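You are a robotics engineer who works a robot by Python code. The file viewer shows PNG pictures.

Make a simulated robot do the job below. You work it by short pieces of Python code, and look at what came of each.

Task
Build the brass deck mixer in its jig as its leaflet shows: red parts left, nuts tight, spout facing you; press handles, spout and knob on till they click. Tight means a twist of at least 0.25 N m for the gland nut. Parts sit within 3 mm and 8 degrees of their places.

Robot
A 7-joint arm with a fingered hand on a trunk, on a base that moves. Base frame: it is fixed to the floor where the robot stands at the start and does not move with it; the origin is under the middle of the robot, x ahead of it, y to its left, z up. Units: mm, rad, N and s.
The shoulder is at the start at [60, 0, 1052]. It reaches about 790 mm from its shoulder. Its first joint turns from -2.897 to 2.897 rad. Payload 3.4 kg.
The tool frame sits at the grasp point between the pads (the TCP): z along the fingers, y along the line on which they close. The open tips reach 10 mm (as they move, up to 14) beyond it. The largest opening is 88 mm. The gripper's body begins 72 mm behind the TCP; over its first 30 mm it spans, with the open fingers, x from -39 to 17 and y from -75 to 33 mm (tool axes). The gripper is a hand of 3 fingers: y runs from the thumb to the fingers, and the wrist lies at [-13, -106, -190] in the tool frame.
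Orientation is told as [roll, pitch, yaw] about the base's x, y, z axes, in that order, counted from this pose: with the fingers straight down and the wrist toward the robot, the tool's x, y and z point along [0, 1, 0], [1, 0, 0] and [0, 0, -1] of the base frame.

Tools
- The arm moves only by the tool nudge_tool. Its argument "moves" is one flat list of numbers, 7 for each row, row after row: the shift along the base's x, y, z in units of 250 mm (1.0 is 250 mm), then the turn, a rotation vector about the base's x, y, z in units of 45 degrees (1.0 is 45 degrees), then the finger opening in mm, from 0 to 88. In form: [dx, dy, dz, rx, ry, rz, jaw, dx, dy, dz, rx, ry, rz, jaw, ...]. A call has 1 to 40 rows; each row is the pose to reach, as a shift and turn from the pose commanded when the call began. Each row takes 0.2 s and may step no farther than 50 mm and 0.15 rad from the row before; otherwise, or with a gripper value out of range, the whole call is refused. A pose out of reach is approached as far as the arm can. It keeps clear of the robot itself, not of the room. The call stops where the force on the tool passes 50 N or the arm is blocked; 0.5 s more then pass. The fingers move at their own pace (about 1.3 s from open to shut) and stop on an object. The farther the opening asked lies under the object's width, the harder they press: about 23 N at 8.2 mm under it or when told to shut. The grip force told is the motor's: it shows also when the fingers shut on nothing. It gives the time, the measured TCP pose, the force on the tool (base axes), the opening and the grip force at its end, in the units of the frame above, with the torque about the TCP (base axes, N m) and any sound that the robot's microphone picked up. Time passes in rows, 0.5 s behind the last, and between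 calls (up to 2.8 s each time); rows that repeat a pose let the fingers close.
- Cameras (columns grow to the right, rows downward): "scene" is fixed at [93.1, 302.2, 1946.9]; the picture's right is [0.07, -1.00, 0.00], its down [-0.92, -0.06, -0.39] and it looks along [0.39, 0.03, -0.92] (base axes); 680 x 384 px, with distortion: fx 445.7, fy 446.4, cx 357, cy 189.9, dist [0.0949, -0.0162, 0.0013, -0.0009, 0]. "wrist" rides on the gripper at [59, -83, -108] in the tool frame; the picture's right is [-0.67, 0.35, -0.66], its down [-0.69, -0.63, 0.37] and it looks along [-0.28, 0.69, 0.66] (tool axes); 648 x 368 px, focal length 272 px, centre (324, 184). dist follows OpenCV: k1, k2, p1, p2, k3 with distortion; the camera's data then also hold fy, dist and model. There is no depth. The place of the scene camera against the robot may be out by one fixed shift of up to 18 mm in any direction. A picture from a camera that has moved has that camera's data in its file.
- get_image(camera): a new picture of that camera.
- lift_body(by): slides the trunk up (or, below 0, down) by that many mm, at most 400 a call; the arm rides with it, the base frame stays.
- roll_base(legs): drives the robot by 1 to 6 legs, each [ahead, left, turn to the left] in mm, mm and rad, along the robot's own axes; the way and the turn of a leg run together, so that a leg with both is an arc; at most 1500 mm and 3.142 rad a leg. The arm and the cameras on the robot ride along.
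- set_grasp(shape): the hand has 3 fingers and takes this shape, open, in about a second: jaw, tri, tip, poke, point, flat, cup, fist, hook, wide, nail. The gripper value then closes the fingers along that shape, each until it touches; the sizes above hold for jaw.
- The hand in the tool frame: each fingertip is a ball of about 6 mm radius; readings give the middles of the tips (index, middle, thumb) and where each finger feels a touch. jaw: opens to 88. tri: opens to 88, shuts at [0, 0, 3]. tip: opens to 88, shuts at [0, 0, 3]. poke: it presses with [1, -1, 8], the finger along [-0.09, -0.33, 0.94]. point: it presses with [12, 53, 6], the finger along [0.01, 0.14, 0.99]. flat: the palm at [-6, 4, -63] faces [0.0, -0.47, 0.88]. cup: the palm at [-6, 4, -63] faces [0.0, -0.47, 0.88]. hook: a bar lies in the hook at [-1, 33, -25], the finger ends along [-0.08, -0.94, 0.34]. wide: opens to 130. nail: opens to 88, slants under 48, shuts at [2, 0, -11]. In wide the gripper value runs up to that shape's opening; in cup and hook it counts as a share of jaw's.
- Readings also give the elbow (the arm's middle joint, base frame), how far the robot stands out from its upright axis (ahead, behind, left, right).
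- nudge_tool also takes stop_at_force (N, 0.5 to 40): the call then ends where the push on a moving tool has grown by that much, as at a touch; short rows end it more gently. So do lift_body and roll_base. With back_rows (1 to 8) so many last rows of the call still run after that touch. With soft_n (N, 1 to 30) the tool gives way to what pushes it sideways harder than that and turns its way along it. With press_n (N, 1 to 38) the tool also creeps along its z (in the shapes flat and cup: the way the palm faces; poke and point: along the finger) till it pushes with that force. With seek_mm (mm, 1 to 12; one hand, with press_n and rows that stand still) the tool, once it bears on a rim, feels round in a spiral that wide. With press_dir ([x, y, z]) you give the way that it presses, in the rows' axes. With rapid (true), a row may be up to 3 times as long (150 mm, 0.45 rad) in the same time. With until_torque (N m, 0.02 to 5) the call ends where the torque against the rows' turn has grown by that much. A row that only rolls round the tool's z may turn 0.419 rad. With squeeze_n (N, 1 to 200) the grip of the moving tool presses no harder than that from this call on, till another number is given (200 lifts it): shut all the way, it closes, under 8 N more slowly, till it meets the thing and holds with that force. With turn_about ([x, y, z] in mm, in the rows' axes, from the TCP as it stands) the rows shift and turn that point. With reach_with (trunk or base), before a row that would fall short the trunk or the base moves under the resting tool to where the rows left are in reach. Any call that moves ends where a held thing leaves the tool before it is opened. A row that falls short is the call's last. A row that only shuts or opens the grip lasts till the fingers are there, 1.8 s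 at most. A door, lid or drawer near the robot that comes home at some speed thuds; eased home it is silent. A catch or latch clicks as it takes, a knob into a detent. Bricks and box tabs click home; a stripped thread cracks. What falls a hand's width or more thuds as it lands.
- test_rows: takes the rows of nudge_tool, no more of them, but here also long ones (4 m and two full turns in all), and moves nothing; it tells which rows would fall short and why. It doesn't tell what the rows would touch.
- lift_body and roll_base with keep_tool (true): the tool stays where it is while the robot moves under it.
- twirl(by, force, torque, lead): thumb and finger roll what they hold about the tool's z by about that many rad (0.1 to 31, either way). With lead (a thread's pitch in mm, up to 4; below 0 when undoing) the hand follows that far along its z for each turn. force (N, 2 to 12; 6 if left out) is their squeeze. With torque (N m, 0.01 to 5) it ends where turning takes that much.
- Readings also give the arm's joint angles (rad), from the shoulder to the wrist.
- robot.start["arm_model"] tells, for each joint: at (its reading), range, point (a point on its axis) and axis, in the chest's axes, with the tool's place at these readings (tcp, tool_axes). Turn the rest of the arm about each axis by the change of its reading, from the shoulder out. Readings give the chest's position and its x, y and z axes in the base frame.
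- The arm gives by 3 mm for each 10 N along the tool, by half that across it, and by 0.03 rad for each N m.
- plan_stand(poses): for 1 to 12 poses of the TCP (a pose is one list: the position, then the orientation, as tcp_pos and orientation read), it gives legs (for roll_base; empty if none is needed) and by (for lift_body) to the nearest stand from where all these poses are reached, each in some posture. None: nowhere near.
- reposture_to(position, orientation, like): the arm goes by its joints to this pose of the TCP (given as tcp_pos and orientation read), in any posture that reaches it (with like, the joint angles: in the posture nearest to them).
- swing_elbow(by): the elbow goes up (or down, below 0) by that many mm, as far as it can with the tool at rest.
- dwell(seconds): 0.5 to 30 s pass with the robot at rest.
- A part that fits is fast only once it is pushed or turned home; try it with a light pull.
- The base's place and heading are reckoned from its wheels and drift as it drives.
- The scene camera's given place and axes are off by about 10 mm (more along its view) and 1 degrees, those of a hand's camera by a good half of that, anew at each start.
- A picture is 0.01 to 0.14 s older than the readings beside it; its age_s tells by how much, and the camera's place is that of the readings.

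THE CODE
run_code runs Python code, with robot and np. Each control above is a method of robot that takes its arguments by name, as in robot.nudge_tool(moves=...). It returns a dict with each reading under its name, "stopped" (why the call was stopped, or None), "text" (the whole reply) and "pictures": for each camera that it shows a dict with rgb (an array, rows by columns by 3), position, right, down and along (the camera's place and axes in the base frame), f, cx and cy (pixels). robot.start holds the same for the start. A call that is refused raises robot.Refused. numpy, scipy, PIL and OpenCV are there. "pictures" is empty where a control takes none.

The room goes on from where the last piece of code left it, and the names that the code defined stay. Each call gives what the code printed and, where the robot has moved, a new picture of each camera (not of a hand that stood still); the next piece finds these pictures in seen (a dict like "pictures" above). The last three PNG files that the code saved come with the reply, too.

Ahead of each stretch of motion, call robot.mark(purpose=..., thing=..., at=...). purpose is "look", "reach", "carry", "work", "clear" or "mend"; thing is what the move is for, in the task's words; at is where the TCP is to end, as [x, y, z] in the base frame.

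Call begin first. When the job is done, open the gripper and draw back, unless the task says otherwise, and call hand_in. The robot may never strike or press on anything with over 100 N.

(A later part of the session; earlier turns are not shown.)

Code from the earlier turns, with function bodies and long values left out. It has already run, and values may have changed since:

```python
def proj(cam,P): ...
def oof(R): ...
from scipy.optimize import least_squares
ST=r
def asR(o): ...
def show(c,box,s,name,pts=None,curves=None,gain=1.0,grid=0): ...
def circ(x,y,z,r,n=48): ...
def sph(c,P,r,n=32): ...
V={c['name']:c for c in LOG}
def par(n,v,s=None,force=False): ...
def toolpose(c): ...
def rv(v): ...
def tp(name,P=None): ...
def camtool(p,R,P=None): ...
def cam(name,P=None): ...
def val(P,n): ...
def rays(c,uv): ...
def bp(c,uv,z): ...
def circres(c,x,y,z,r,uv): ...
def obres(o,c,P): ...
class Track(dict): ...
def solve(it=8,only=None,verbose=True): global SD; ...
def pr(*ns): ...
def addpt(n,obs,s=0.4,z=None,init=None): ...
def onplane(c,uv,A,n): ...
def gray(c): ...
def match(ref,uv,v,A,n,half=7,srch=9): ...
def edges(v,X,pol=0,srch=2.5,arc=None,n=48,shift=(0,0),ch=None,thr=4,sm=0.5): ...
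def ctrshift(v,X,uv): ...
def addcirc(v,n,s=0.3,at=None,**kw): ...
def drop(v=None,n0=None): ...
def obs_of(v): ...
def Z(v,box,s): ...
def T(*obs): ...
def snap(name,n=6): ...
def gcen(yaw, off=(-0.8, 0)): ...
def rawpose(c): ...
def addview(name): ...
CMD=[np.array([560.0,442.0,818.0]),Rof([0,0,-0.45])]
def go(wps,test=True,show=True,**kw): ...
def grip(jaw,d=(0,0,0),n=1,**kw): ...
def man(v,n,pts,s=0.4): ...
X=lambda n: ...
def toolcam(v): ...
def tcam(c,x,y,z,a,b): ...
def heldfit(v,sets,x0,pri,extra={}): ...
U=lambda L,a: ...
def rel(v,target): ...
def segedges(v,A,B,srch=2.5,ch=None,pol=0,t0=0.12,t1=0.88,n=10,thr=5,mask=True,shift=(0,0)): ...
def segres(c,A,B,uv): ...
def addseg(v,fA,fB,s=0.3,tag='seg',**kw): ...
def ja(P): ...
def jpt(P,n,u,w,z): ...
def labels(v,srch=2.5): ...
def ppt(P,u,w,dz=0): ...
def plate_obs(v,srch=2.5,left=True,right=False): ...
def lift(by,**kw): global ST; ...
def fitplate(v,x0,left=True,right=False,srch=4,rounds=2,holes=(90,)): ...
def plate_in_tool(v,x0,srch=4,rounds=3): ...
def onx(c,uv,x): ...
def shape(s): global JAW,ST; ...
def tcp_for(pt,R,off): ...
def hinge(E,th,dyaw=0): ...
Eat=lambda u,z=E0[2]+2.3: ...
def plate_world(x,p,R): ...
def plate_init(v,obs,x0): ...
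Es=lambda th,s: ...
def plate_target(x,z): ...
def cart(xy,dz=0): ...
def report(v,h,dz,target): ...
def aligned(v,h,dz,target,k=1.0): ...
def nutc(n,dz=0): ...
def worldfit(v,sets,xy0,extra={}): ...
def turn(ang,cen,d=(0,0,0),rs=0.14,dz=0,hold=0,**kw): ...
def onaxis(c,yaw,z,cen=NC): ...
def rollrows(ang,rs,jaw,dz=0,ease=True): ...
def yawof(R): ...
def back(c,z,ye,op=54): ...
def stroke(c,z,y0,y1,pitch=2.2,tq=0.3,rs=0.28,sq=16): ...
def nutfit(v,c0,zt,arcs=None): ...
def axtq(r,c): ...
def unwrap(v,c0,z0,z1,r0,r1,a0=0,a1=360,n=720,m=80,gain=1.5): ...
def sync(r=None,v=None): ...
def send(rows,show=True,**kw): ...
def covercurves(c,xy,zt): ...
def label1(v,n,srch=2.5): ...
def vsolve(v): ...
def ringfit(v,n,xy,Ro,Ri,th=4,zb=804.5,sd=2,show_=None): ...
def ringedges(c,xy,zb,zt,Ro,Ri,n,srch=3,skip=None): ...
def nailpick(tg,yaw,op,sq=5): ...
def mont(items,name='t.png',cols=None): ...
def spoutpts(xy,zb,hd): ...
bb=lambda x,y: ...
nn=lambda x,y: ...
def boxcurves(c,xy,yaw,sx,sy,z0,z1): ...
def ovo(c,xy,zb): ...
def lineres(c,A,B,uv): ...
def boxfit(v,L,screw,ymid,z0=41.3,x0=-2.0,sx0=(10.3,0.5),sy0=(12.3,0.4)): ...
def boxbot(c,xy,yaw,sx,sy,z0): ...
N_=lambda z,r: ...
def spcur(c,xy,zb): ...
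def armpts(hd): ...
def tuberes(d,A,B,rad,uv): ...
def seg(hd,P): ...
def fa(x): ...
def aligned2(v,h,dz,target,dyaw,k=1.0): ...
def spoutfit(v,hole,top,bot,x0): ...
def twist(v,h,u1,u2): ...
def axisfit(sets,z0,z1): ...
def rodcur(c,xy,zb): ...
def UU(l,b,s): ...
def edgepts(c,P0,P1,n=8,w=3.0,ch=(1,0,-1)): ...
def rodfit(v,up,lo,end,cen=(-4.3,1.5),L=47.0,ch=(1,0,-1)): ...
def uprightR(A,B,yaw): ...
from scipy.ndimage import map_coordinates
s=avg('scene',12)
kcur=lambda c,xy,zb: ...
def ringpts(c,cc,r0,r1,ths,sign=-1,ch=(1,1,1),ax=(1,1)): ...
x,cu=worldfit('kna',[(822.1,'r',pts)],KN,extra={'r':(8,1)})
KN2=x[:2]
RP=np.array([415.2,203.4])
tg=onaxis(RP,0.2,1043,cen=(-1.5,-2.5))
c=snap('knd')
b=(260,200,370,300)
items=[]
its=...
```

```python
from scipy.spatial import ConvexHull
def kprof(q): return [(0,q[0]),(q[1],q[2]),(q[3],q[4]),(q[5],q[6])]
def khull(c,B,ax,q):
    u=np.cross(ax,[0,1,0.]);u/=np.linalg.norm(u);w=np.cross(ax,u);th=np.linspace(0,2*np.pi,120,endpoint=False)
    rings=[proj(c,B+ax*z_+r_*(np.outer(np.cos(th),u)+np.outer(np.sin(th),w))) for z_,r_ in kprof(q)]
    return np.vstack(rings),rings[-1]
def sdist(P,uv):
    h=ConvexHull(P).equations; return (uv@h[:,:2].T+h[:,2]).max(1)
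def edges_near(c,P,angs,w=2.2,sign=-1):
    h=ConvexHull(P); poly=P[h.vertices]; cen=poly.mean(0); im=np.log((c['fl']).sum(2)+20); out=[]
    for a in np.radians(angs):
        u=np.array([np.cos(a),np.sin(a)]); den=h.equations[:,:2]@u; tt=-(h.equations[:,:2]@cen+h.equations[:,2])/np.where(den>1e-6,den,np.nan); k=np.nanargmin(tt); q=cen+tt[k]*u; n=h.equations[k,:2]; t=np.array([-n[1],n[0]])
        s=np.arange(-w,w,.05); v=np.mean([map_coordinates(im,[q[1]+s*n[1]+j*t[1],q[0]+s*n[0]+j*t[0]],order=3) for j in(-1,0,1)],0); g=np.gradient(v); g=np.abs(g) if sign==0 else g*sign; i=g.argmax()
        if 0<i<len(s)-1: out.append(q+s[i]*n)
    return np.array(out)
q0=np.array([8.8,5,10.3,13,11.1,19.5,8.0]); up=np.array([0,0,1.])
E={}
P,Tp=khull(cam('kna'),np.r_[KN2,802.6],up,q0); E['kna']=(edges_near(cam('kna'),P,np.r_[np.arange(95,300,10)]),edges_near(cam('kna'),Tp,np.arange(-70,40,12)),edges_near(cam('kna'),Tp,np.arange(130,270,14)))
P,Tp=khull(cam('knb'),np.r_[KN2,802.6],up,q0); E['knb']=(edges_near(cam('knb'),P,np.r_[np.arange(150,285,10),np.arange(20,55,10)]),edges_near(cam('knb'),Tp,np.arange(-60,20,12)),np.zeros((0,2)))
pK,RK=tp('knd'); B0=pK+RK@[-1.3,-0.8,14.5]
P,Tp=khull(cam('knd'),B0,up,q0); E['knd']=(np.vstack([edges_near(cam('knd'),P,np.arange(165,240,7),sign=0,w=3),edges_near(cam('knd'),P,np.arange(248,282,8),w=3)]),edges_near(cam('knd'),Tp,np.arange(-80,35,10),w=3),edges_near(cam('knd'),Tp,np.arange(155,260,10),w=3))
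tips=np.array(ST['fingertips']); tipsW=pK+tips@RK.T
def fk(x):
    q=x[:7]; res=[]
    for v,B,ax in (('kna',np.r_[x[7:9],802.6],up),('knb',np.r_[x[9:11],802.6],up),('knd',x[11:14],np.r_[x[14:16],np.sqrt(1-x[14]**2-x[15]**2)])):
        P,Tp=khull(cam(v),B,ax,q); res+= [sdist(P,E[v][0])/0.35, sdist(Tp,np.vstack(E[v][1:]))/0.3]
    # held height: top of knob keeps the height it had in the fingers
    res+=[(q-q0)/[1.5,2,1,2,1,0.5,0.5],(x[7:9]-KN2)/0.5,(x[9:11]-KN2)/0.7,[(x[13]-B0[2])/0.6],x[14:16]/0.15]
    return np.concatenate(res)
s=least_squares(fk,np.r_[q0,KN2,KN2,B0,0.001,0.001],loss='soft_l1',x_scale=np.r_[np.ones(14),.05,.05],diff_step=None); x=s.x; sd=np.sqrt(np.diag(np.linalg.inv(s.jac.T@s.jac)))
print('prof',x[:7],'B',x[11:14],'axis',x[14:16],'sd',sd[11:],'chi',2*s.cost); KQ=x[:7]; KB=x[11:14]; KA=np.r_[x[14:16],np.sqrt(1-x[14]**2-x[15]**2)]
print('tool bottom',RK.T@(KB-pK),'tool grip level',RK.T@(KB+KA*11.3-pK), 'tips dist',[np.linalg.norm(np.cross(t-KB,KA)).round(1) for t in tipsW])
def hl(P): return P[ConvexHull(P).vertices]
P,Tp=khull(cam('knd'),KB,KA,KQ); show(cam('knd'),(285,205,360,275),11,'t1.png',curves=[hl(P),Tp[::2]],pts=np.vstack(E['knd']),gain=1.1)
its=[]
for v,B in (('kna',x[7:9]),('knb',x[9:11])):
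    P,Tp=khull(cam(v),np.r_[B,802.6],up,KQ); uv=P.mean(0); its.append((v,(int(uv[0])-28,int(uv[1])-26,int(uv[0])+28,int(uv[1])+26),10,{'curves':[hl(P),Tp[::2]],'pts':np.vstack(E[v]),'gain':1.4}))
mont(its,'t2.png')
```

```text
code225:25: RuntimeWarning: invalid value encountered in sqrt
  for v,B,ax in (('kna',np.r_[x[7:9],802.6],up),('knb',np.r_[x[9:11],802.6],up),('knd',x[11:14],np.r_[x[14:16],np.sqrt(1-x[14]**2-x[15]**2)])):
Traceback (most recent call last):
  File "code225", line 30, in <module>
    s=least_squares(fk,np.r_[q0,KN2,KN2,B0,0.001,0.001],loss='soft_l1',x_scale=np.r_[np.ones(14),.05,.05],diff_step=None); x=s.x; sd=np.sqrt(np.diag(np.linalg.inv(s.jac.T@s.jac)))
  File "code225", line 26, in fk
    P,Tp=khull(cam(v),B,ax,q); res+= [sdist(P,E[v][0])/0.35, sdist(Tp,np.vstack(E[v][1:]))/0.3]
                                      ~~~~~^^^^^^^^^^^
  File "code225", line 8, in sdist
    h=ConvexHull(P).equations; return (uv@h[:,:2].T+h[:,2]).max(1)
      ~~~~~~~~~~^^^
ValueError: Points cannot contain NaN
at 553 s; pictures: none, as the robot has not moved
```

```python
X0=np.r_[q0,KN2,KN2,B0,0,0]; SC=np.r_[np.ones(14),.05,.05]
s=least_squares(lambda d:fk(X0+d*SC),np.zeros(16),loss='soft_l1',jac='3-point'); x=X0+s.x*SC; sd=np.sqrt(np.diag(np.linalg.inv(s.jac.T@s.jac)))*SC
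print('prof',x[:7],'B',x[11:14],'axis',x[14:16]*1000,'sd',sd[11:14],sd[14:]*1000,'chi',2*s.cost); KQ=x[:7]; KB=x[11:14]; KA=np.r_[x[14:16],np.sqrt(1-x[14]**2-x[15]**2)]
print('tool bottom',RK.T@(KB-pK),'tool grip level',RK.T@(KB+KA*11.3-pK), 'tips dist',[np.linalg.norm(np.cross(t-KB,KA)).round(1) for t in tipsW])
def hl(P): return P[ConvexHull(P).vertices]
P,Tp=khull(cam('knd'),KB,KA,KQ); show(cam('knd'),(285,205,360,275),11,'t1.png',curves=[hl(P),Tp[::2]],pts=np.vstack(E['knd']),gain=1.1)
its=[]
for v,B in (('kna',x[7:9]),('knb',x[9:11])):
    P,Tp=khull(cam(v),np.r_[B,802.6],up,KQ); uv=P.mean(0); its.append((v,(int(uv[0])-28,int(uv[1])-26,int(uv[0])+28,int(uv[1])+26),10,{'curves':[hl(P),Tp[::2]],'pts':np.vstack(E[v]),'gain':1.4}))
mont(its,'t2.png')
```

```text
prof [ 7.25  3.58 10.09 14.51 10.98 19.49  8.08] B [ 415.42  206.28 1029.15] axis [  -5.89 -102.37] sd [0.73 0.32 0.55] [16.43 13.74] chi 47.67562269803618
tool bottom [-0.92 -0.7  14.32] tool grip level [-1.99 -0.93  3.08] tips dist [np.float64(13.6), np.float64(15.0), np.float64(13.8)]
at 553 s; pictures: t1.png, t2.png
```

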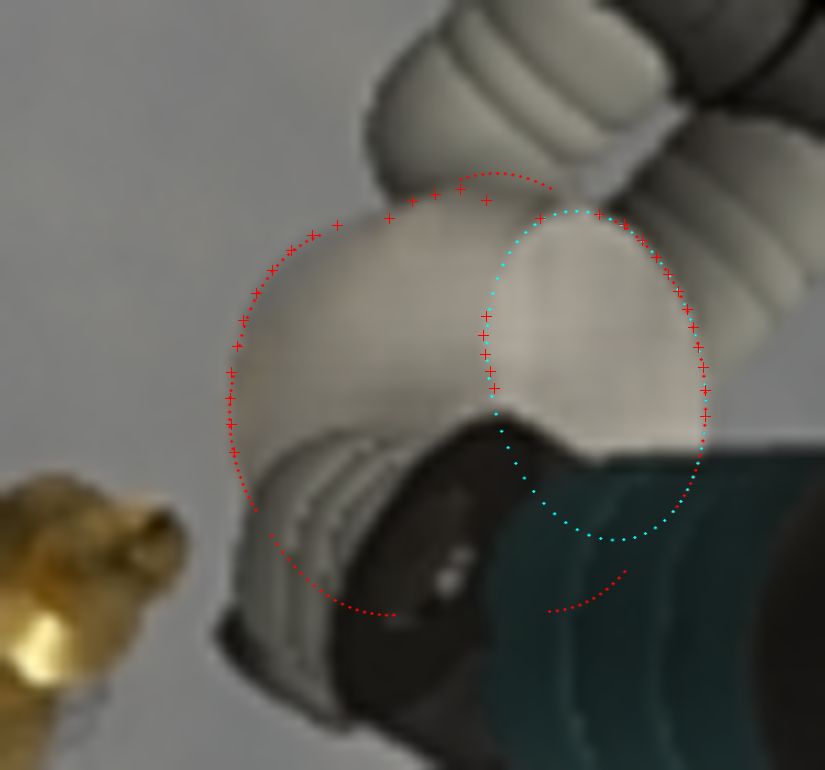

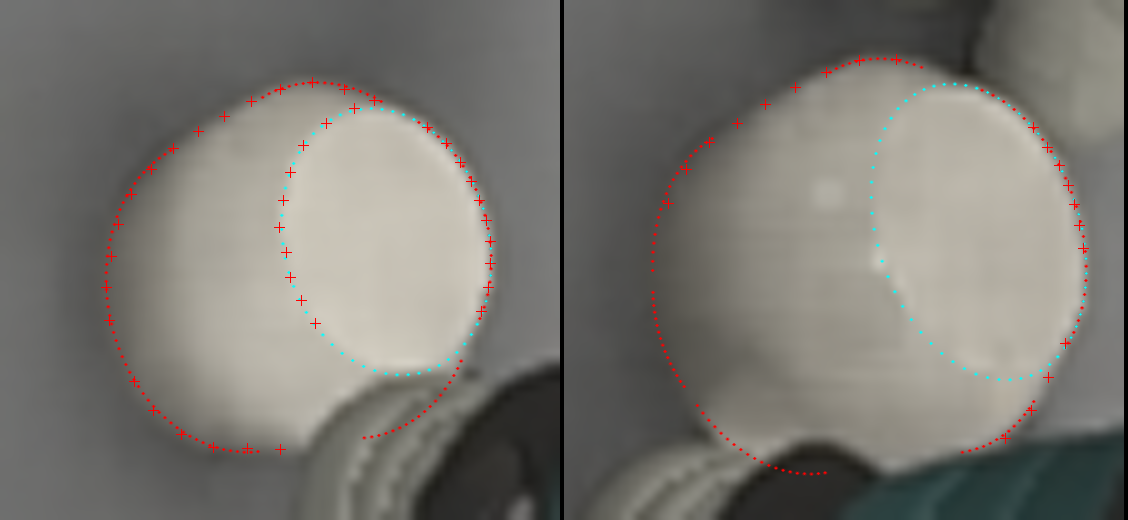

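```python
e0=E['knd'][0]; E['knd']=(e0[e0[:,0]<317],E['knd'][1],E['knd'][2])
cc=cam('knd'); P,Tp=khull(cc,KB,KA,KQ)
E['knd']=(E['knd'][0],edges_near(cc,Tp,np.arange(-100,25,8),w=2),edges_near(cc,Tp,np.arange(150,255,8),w=2))
s=least_squares(lambda d:fk(X0+d*SC),s.x,loss='soft_l1',jac='3-point'); x=X0+s.x*SC; sd=np.sqrt(np.diag(np.linalg.inv(s.jac.T@s.jac)))*SC
print('prof',x[:7],'B',x[11:14],'axis',x[14:16]*1000,'sd',sd[11:14],sd[14:]*1000,'chi',2*s.cost); KQ=x[:7]; KB=x[11:14]; KA=np.r_[x[14:16],np.sqrt(1-x[14]**2-x[15]**2)]
print('tool bottom',RK.T@(KB-pK),'tool grip level',RK.T@(KB+KA*11.3-pK), 'tips dist',[np.linalg.norm(np.cross(t-KB,KA)).round(1) for t in tipsW])
P,Tp=khull(cc,KB,KA,KQ); P0,Tp0=khull(cc,KB+KA*11-up*11,up,KQ)
mont([('knd',(298,210,356,265),11,dict(curves=[hl(P),Tp[::2]],pts=np.vstack(E['knd']),gain=1.1)),('knd',(298,210,356,265),11,dict(curves=[hl(P0),Tp0[::2]],gain=1.1))],'t1.png')
mont([('knc',(298,210,356,265),11,dict(gain=1.4)),('knd',(298,210,356,265),11,dict(gain=1.1))],'t2.png')
# rod
b=(260,200,370,300)
th=UU([(243,385),(215,393),(192,420),(188,470),(200,515),(235,540),(270,534),(297,498)],b,8)
pin=UU([(312,406),(329,415),(336,437),(330,462),(312,474)],b,8)
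xr,cu=worldfit('knd',[(1001.7,'r',th),('z','rp',pin)],RP,extra={'r':(6,.3),'z':(1010.5,1.5),'rp':(2.8,.3)})
show(cc,(260,235,310,280),16,'t0.png',curves=cu,gain=1.1)
```

```text
prof [ 7.25  3.55 10.06 14.02 11.19 19.49  8.04] B [ 415.49  206.38 1029.12] axis [   2.08 -105.88] sd [0.7  0.3  0.54] [11.73  9.46] chi 39.41652676796626
tool bottom [-0.84 -0.62 14.36] tool grip level [-1.96 -0.77  3.12] tips dist [np.float64(13.4), np.float64(14.9), np.float64(14.0)]
world [414.46 203.25] {'r': 6.09, 'z': 1010.75, 'rp': 2.69} sd [0.2  0.12 0.1  0.38 0.13] chi 8.8
at 553 s; pictures: t1.png, t2.png, t0.png
```

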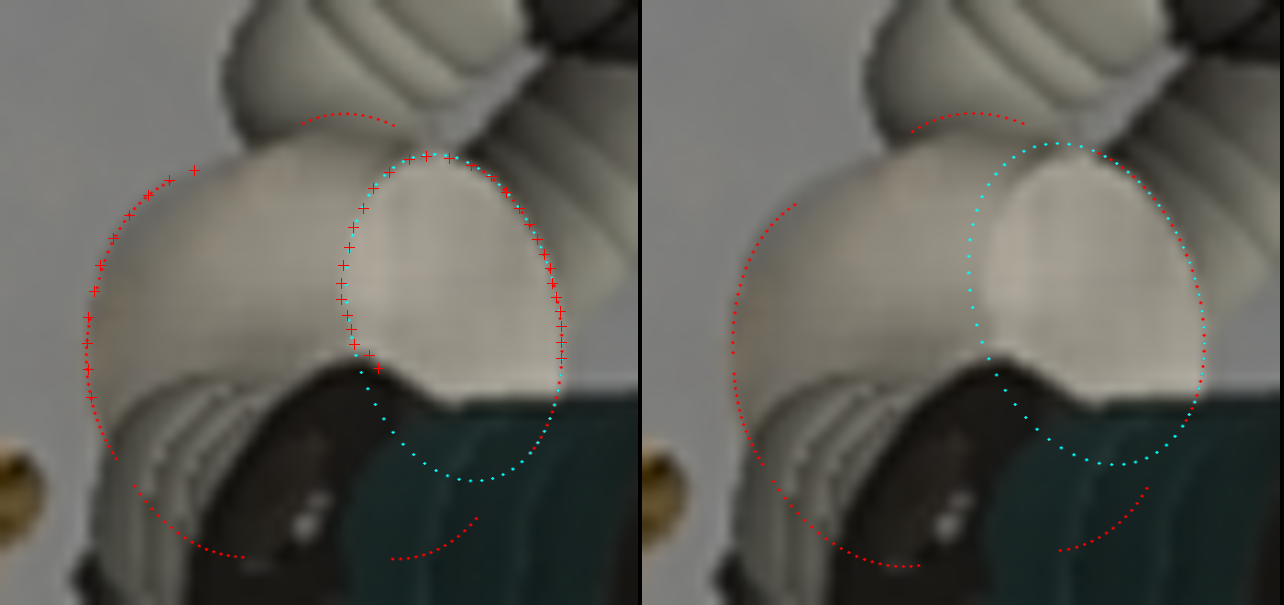

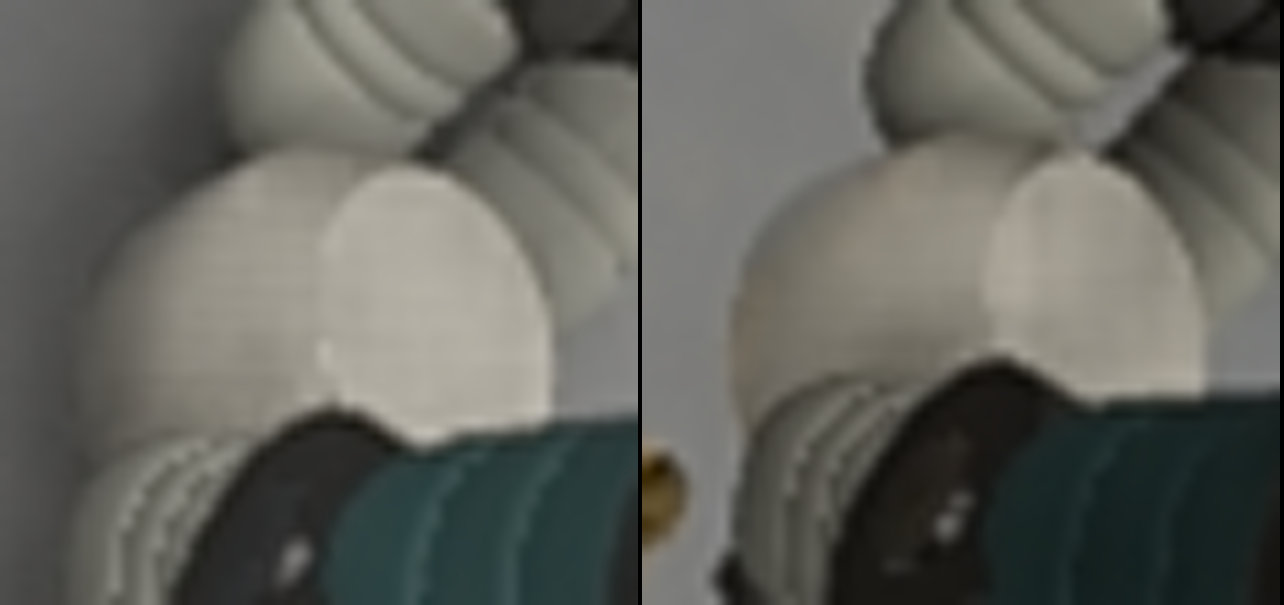

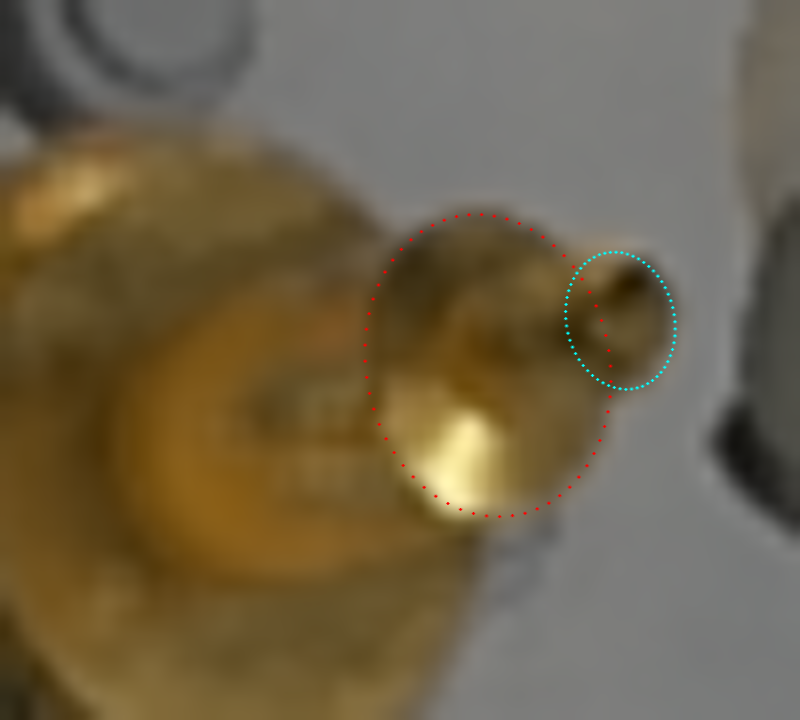

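```python
PIN=np.array([414.5,203.2])
w=np.cross(KA,up); dR=rv(w*0.92)
pn=np.r_[PIN,1014.5]-dR@(KB-pK); Rn=dR@CMD[1]
tc=CMD[0]+(pn-pK); print(pn,tc,oof(Rn))
robot.mark(purpose='carry',thing='white knob',at=[float(x) for x in pn])
KBt=RK.T@(KB-pK); KAt=RK.T@KA
r=go([(tc,Rn,0)],step=5,rstep=0.03)
c=snap('kne'); p,R=tp('kne'); print('knob bottom',p+R@KBt,'axis',R@KAt*1000)
P,Tp=khull(c,p+R@KBt,R@KAt,KQ)
b=(270,205,360,290); show(c,b,10,'t1.png',gain=1.1,grid=10,curves=[hl(P),Tp[::2]]+rodcur(c,PIN,950.2)[:2]+[proj(c,circ(414.6,202.5,982.2,13.35,n=60))]); show(c,b,10,'t2.png',gain=1.1,grid=10)
```

```text
[ 414.83  205.46 1028.72] [ 416.34  203.58 1028.23] [-0.1   0.02  0.2 ]
stop: None | t 554.9 tcp [417.7, 203.8, 1028.1] o [-0.095, 0.012, 0.202] F [0.1, 0.0, -1.3] T [-0.03, 0.02, -0.01] gap 13.1 gf 10.3
    fingertips: [[5.9, 10.2, 3.7], [-10.5, 11.4, 3.4], [1.1, -14.4, 2.3]] | touch: [[4.0, 6.9, 2.9], [-7.1, 9.0, 3.7], [-0.4, -10.4, 3.7]] | stops so far: 1 | CMD [ 416.34  203.58 1028.23]
knob bottom [ 416.11  201.71 1013.68] axis [  1.22  -5.16 999.99]
at 555 s; pictures: scene, wrist, t1.png, t2.png
```

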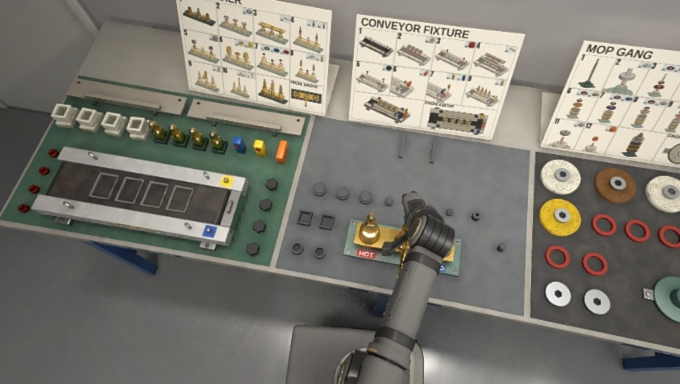

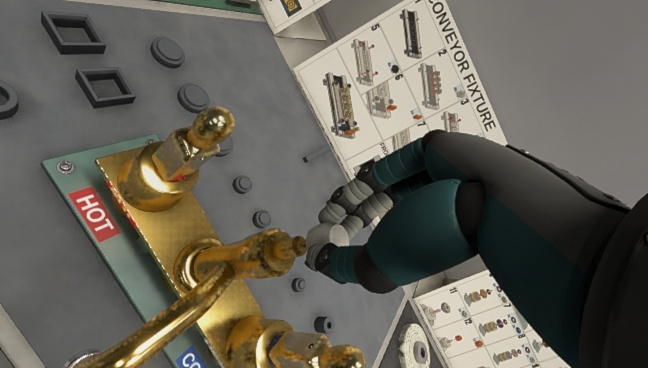

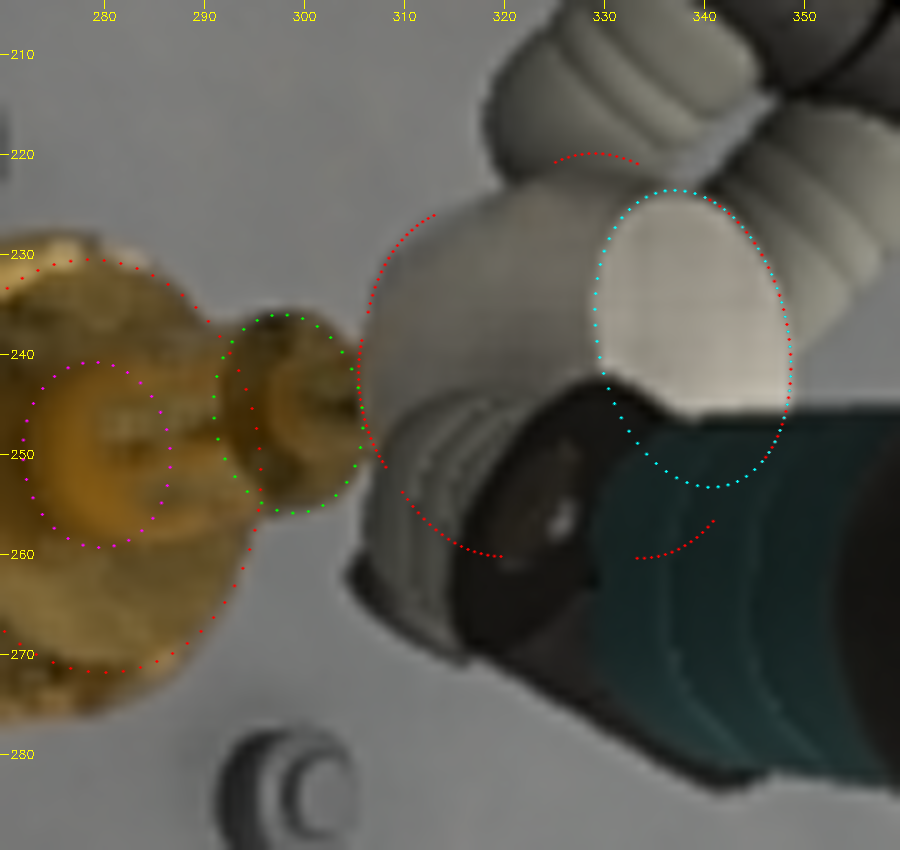

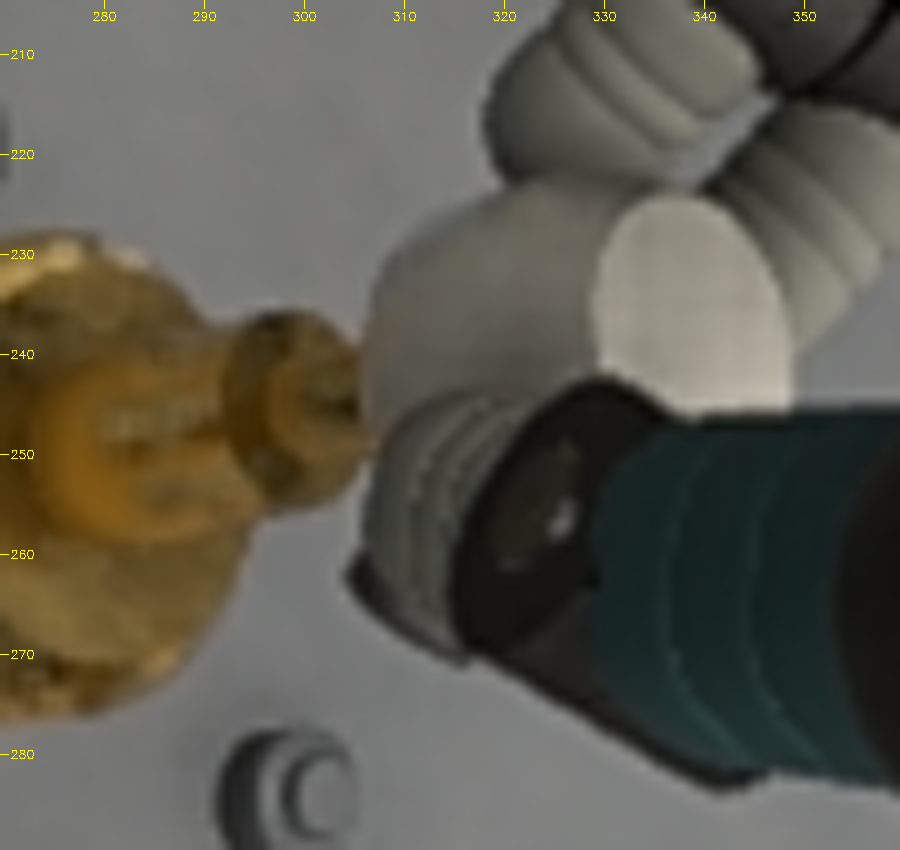

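```python
d=np.array([-0.9,1.2,0])
rows=[np.r_[(d+[0,0,-z_])/250,0,0,0,0] for z_ in (0.5,2,4,6,8,10,12,14)]
robot.mark(purpose='work',thing='white knob',at=[float(x) for x in p+d+[0,0,-12]])
r=send(np.array(rows),stop_at_force=3.5)
print([l for l in r['text'].split('\n') if 'heard' in l or 'sound' in l])
def kview(v):
    c=snap(v); p,R=tp(v); print('knob bottom',p+R@KBt,'axis',R@KAt*1000)
    P,Tp=khull(c,p+R@KBt,R@KAt,KQ)
    show(c,b,10,'t1.png',gain=1.1,grid=10,curves=[hl(P),Tp[::2]]+rodcur(c,PIN,950.2)[:2]+[proj(c,circ(414.6,202.5,982.2,13.35,n=60))]); show(c,b,10,'t2.png',gain=1.1,grid=10)
kview('knf')
```

```text
stop: None | t 557.2 tcp [416.2, 205.5, 1015.3] o [-0.095, 0.012, 0.204] F [1.1, -0.2, 2.3] T [-0.01, 0.0, -0.02] gap 13.4 gf 13.9
    fingertips: [[4.9, 10.8, 2.6], [-9.8, 11.8, 3.7], [0.4, -15.0, 2.4]] | touch: [[3.3, 7.0, 3.5], [-8.2, 8.7, 5.0], [0.5, -11.3, 2.3]] | heard: snap | stops so far: 1 | CMD [ 415.44  204.78 1014.23]
['heard: snap']
knob bottom [ 415.45  202.76 1001.36] axis [ -0.72  -5.12 999.99]
at 557 s; pictures: scene, wrist, t1.png, t2.png
```

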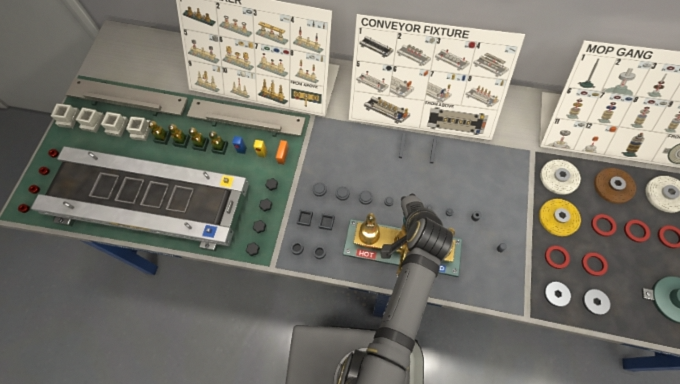

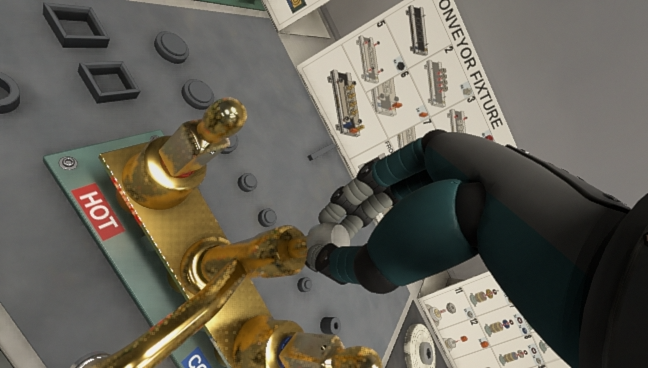

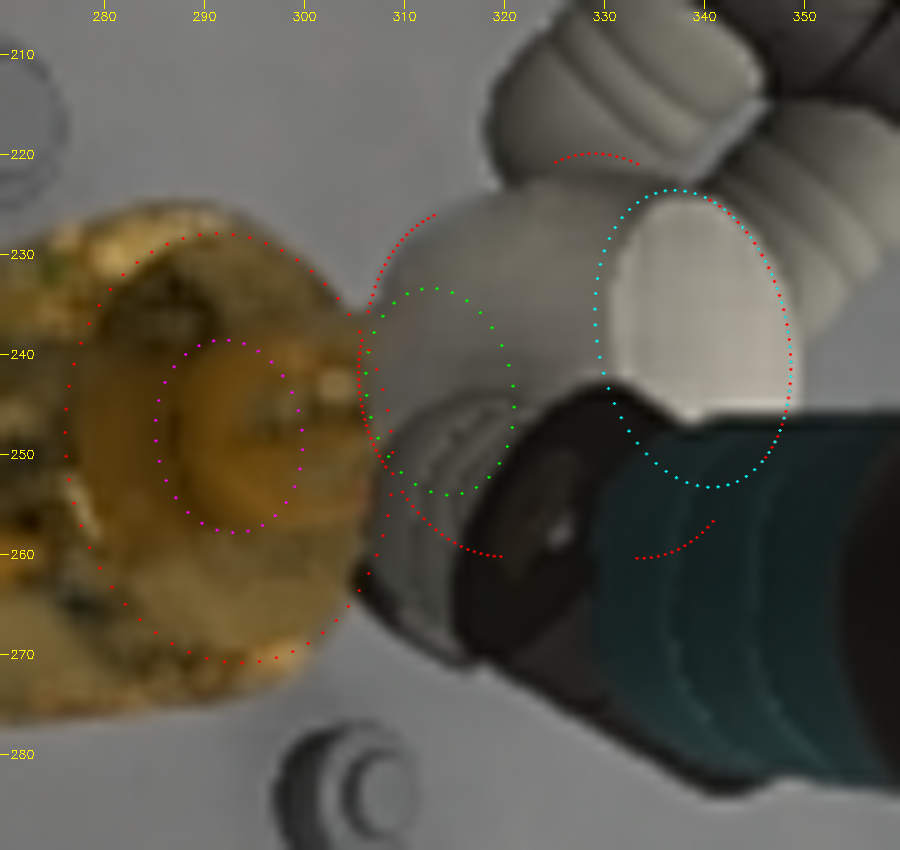

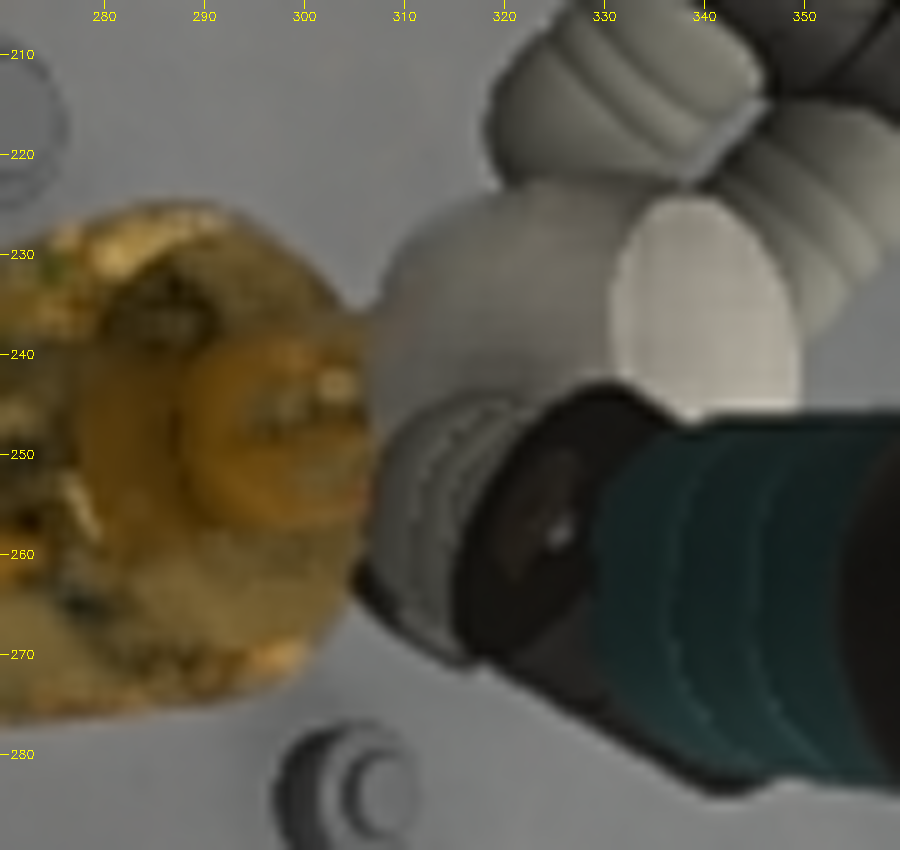

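```python
robot.mark(purpose='work',thing='white knob',at=[float(x) for x in np.array(ST['tcp_pos'])+[0,0,5]])
r=go([(CMD[0]+[-0.5,0,5.5],CMD[1],0)],step=2.5,hold=2,stop_at_force=4)
kview('kng')
```

```text
stop: None | t 558.5 tcp [413.7, 205.8, 1019.9] o [-0.095, 0.012, 0.204] F [-0.1, 0.0, -1.2] T [0.02, 0.05, -0.01] gap 12.6 gf 14.2
    mean force: [0.05, 0.48, -0.43] | fingertips: [[5.7, 8.9, 2.4], [-9.8, 11.8, 3.7], [0.4, -15.0, 2.4]] | touch: [[3.9, 7.0, 2.8], [-8.2, 8.9, 3.4], [0.0, -11.1, 3.1]] | stops so far: 1 | CMD [ 414.94  204.78 1019.73]
knob bottom [ 413.76  203.31 1005.7 ] axis [ -0.65  -5.3  999.99]
at 559 s; pictures: scene, wrist, t1.png, t2.png
```

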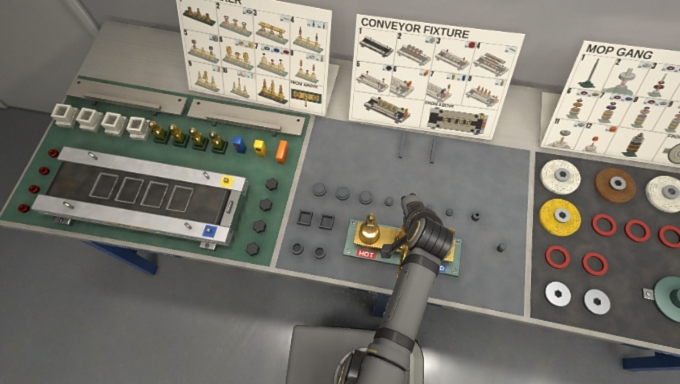

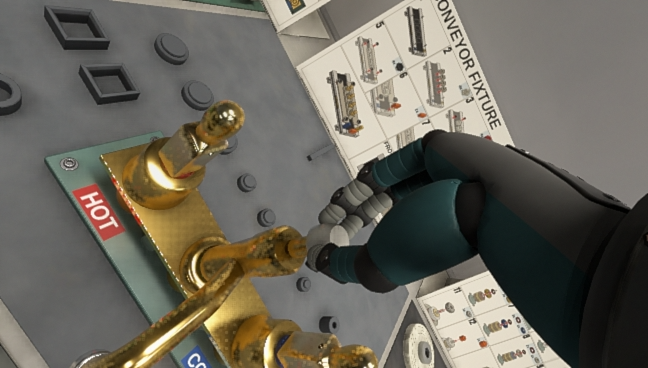

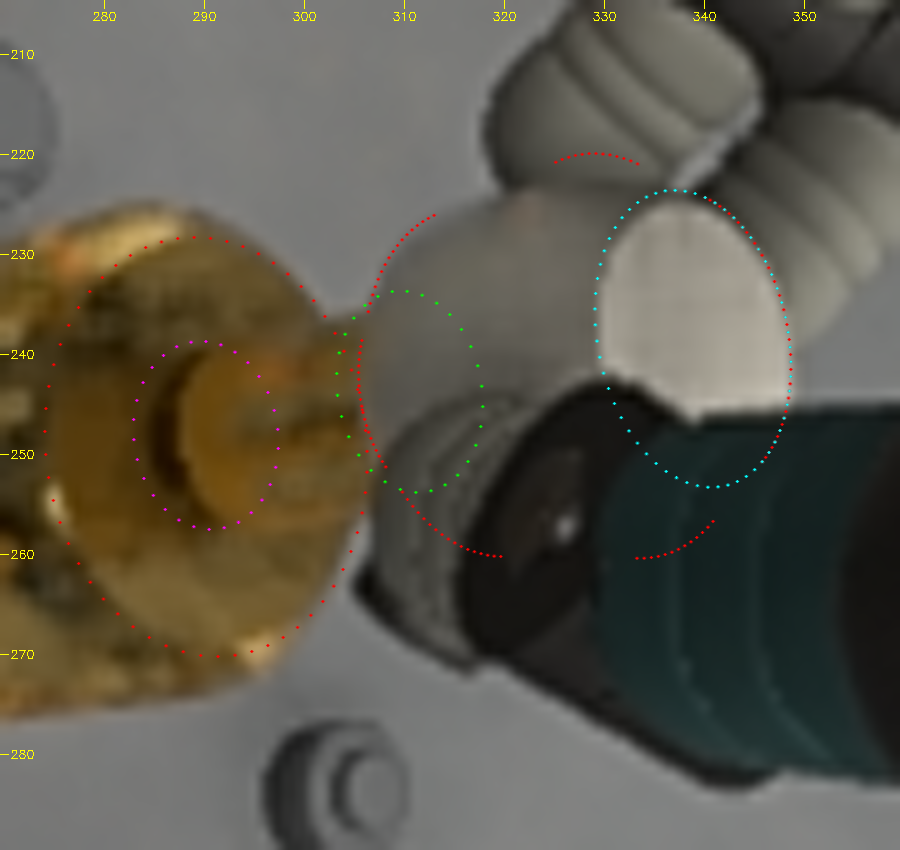

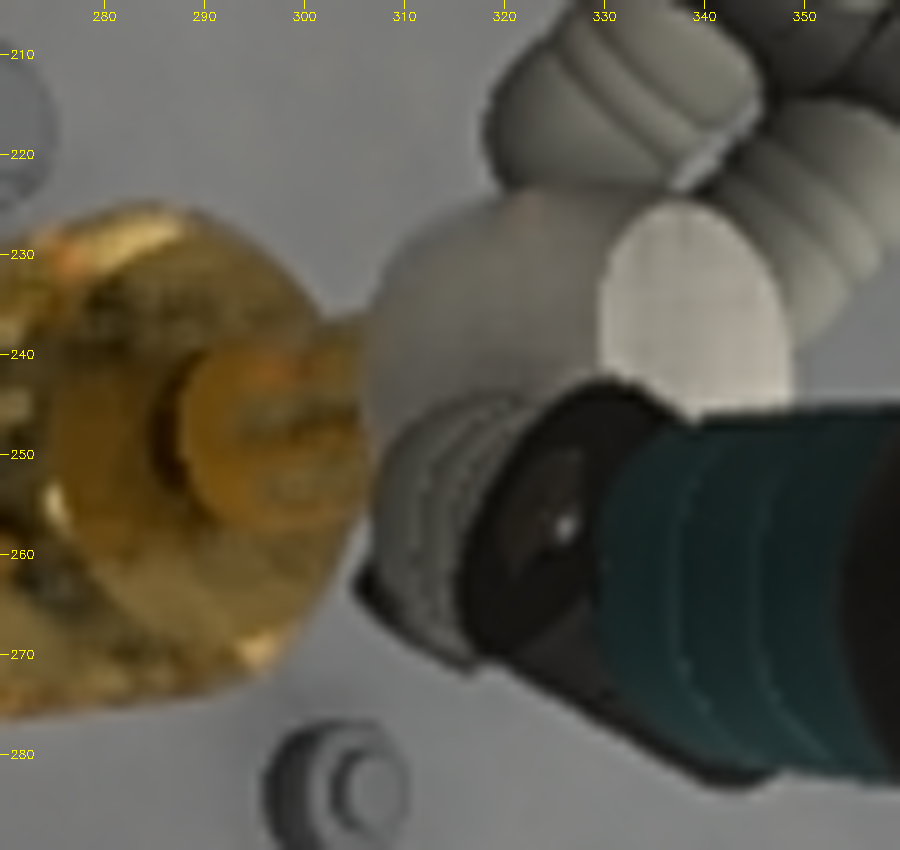

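```python
robot.mark(purpose='carry',thing='white knob',at=[float(x) for x in np.array(ST['tcp_pos'])+[0,0,-5]])
r=go([(CMD[0]+[0,-0.3,-5.5],CMD[1],0)],step=2.0,stop_at_force=2.5)
kview('knh')
```

```text
stop: stopped in row 4: the force on the tool changed by as much as was asked; the commanded pose now lies on the row's line, as far along as the tool got | t 560.1 tcp [414.5, 204.5, 1015.8] o [-0.095, 0.012, 0.204] F [-0.2, 0.3, 0.5] T [-0.02, 0.01, 0.0] gap 13.0 gf 13.9
    fingertips: [[4.8, 8.9, 1.8], [-9.8, 11.8, 3.7], [0.9, -14.6, 1.4]] | touch: [[3.7, 7.0, 3.2], [-7.7, 8.8, 4.0], [-0.2, -11.1, 3.1]] | stops so far: 1 | CMD [ 414.94  204.57 1015.79]
knob bottom [ 414.32  202.72 1000.98] axis [  0.46  -5.44 999.99]
at 560 s; pictures: scene, wrist, t1.png, t2.png
```

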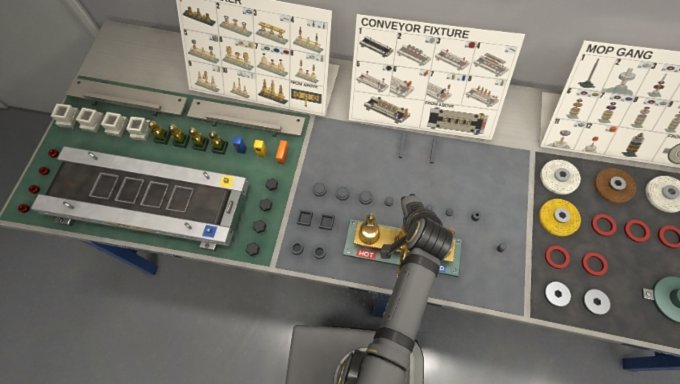

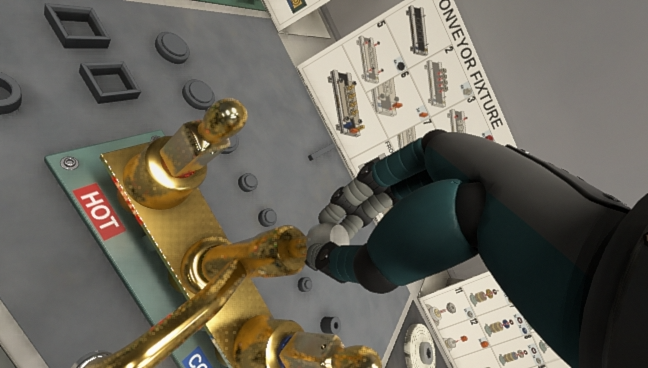

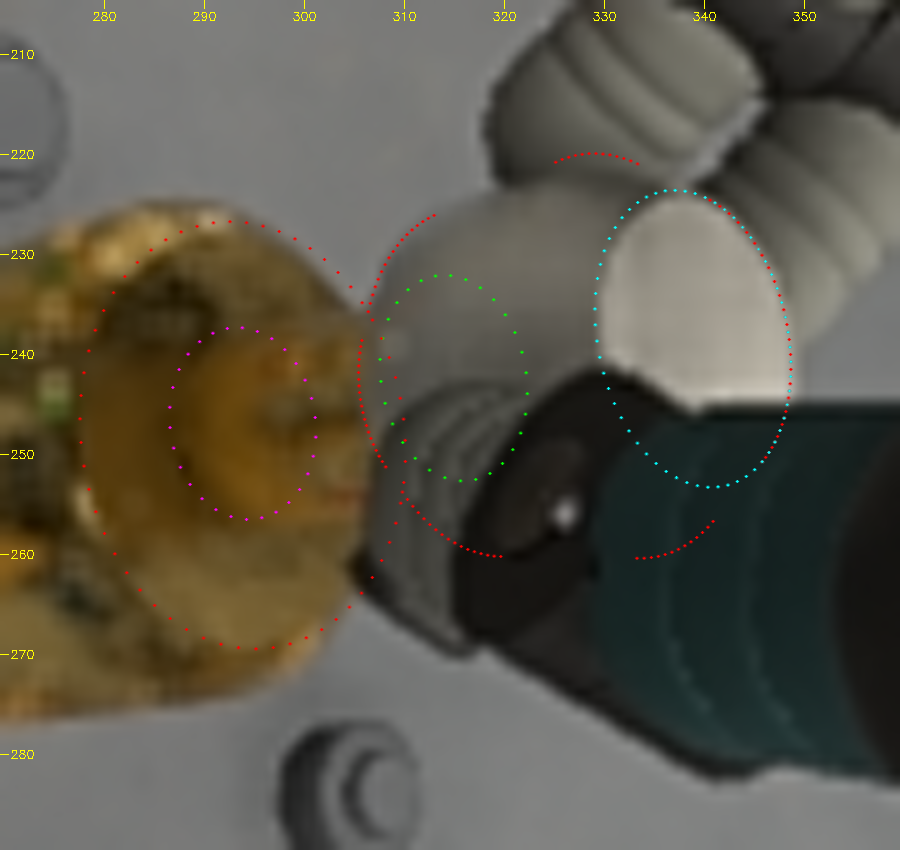

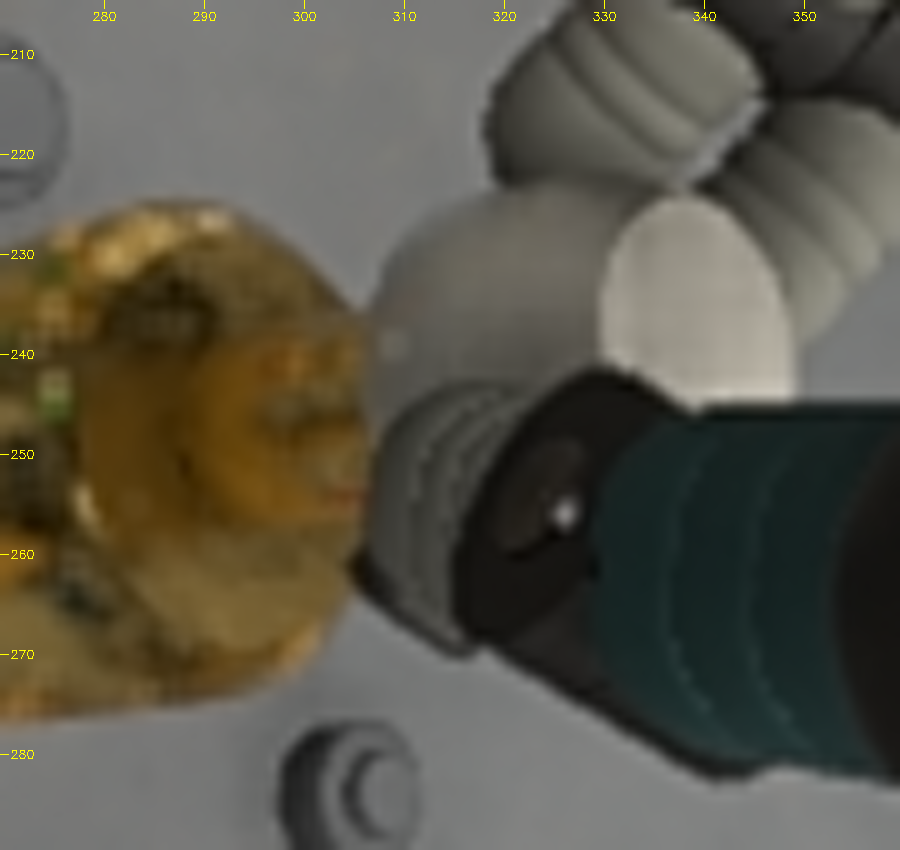

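```python
t=CMD[0]+[0,0,55]
robot.mark(purpose='clear',thing='white knob',at=[float(x) for x in t])
r=grip(42,n=1)
r=go([(CMD[0]+[0,0,18],CMD[1],42),(t,asR(0.2),42)],step=16)
c=snap('fin1'); P,Tp=khull(c,np.array([414.6,202.5,1001.7]),up,KQ)
b=(235,220,335,305)
show(c,b,9,'t1.png',gain=1.1,grid=10,curves=[hl(P),Tp[::2]]+rodcur(c,(414.6,202.5),950.2)[:1]+[proj(c,circ(414.6,202.5,982.2,13.35,n=60))]); show(c,(0,60,420,368),3,'t2.png',gain=1.1,grid=50)
```

```text
stop: None | t 561.6 tcp [414.8, 204.0, 1015.7] o [-0.095, 0.012, 0.204] F [-0.2, 0.4, -0.5] T [-0.02, -0.01, -0.03] gap 41.5 gf 0.1
    mean force: [-0.08, 0.06, 0.4] | fingertips: [[5.3, 26.7, 3.1], [-10.1, 27.6, 3.2], [0.3, -27.6, 3.1]] | stops so far: 1 | CMD [ 414.94  204.57 1015.79]
stop: None | t 563.0 tcp [415.0, 205.4, 1071.6] o [0.002, -0.005, 0.204] F [-0.9, 0.4, -1.3] T [-0.01, 0.02, -0.02] gap 41.7 gf 0.2
    fingertips: [[5.3, 26.7, 3.1], [-10.1, 27.6, 3.2], [0.3, -27.6, 3.1]] | stops so far: 1 | CMD [ 414.94  204.57 1070.79]
at 563 s; pictures: scene, wrist, t1.png, t2.png
```

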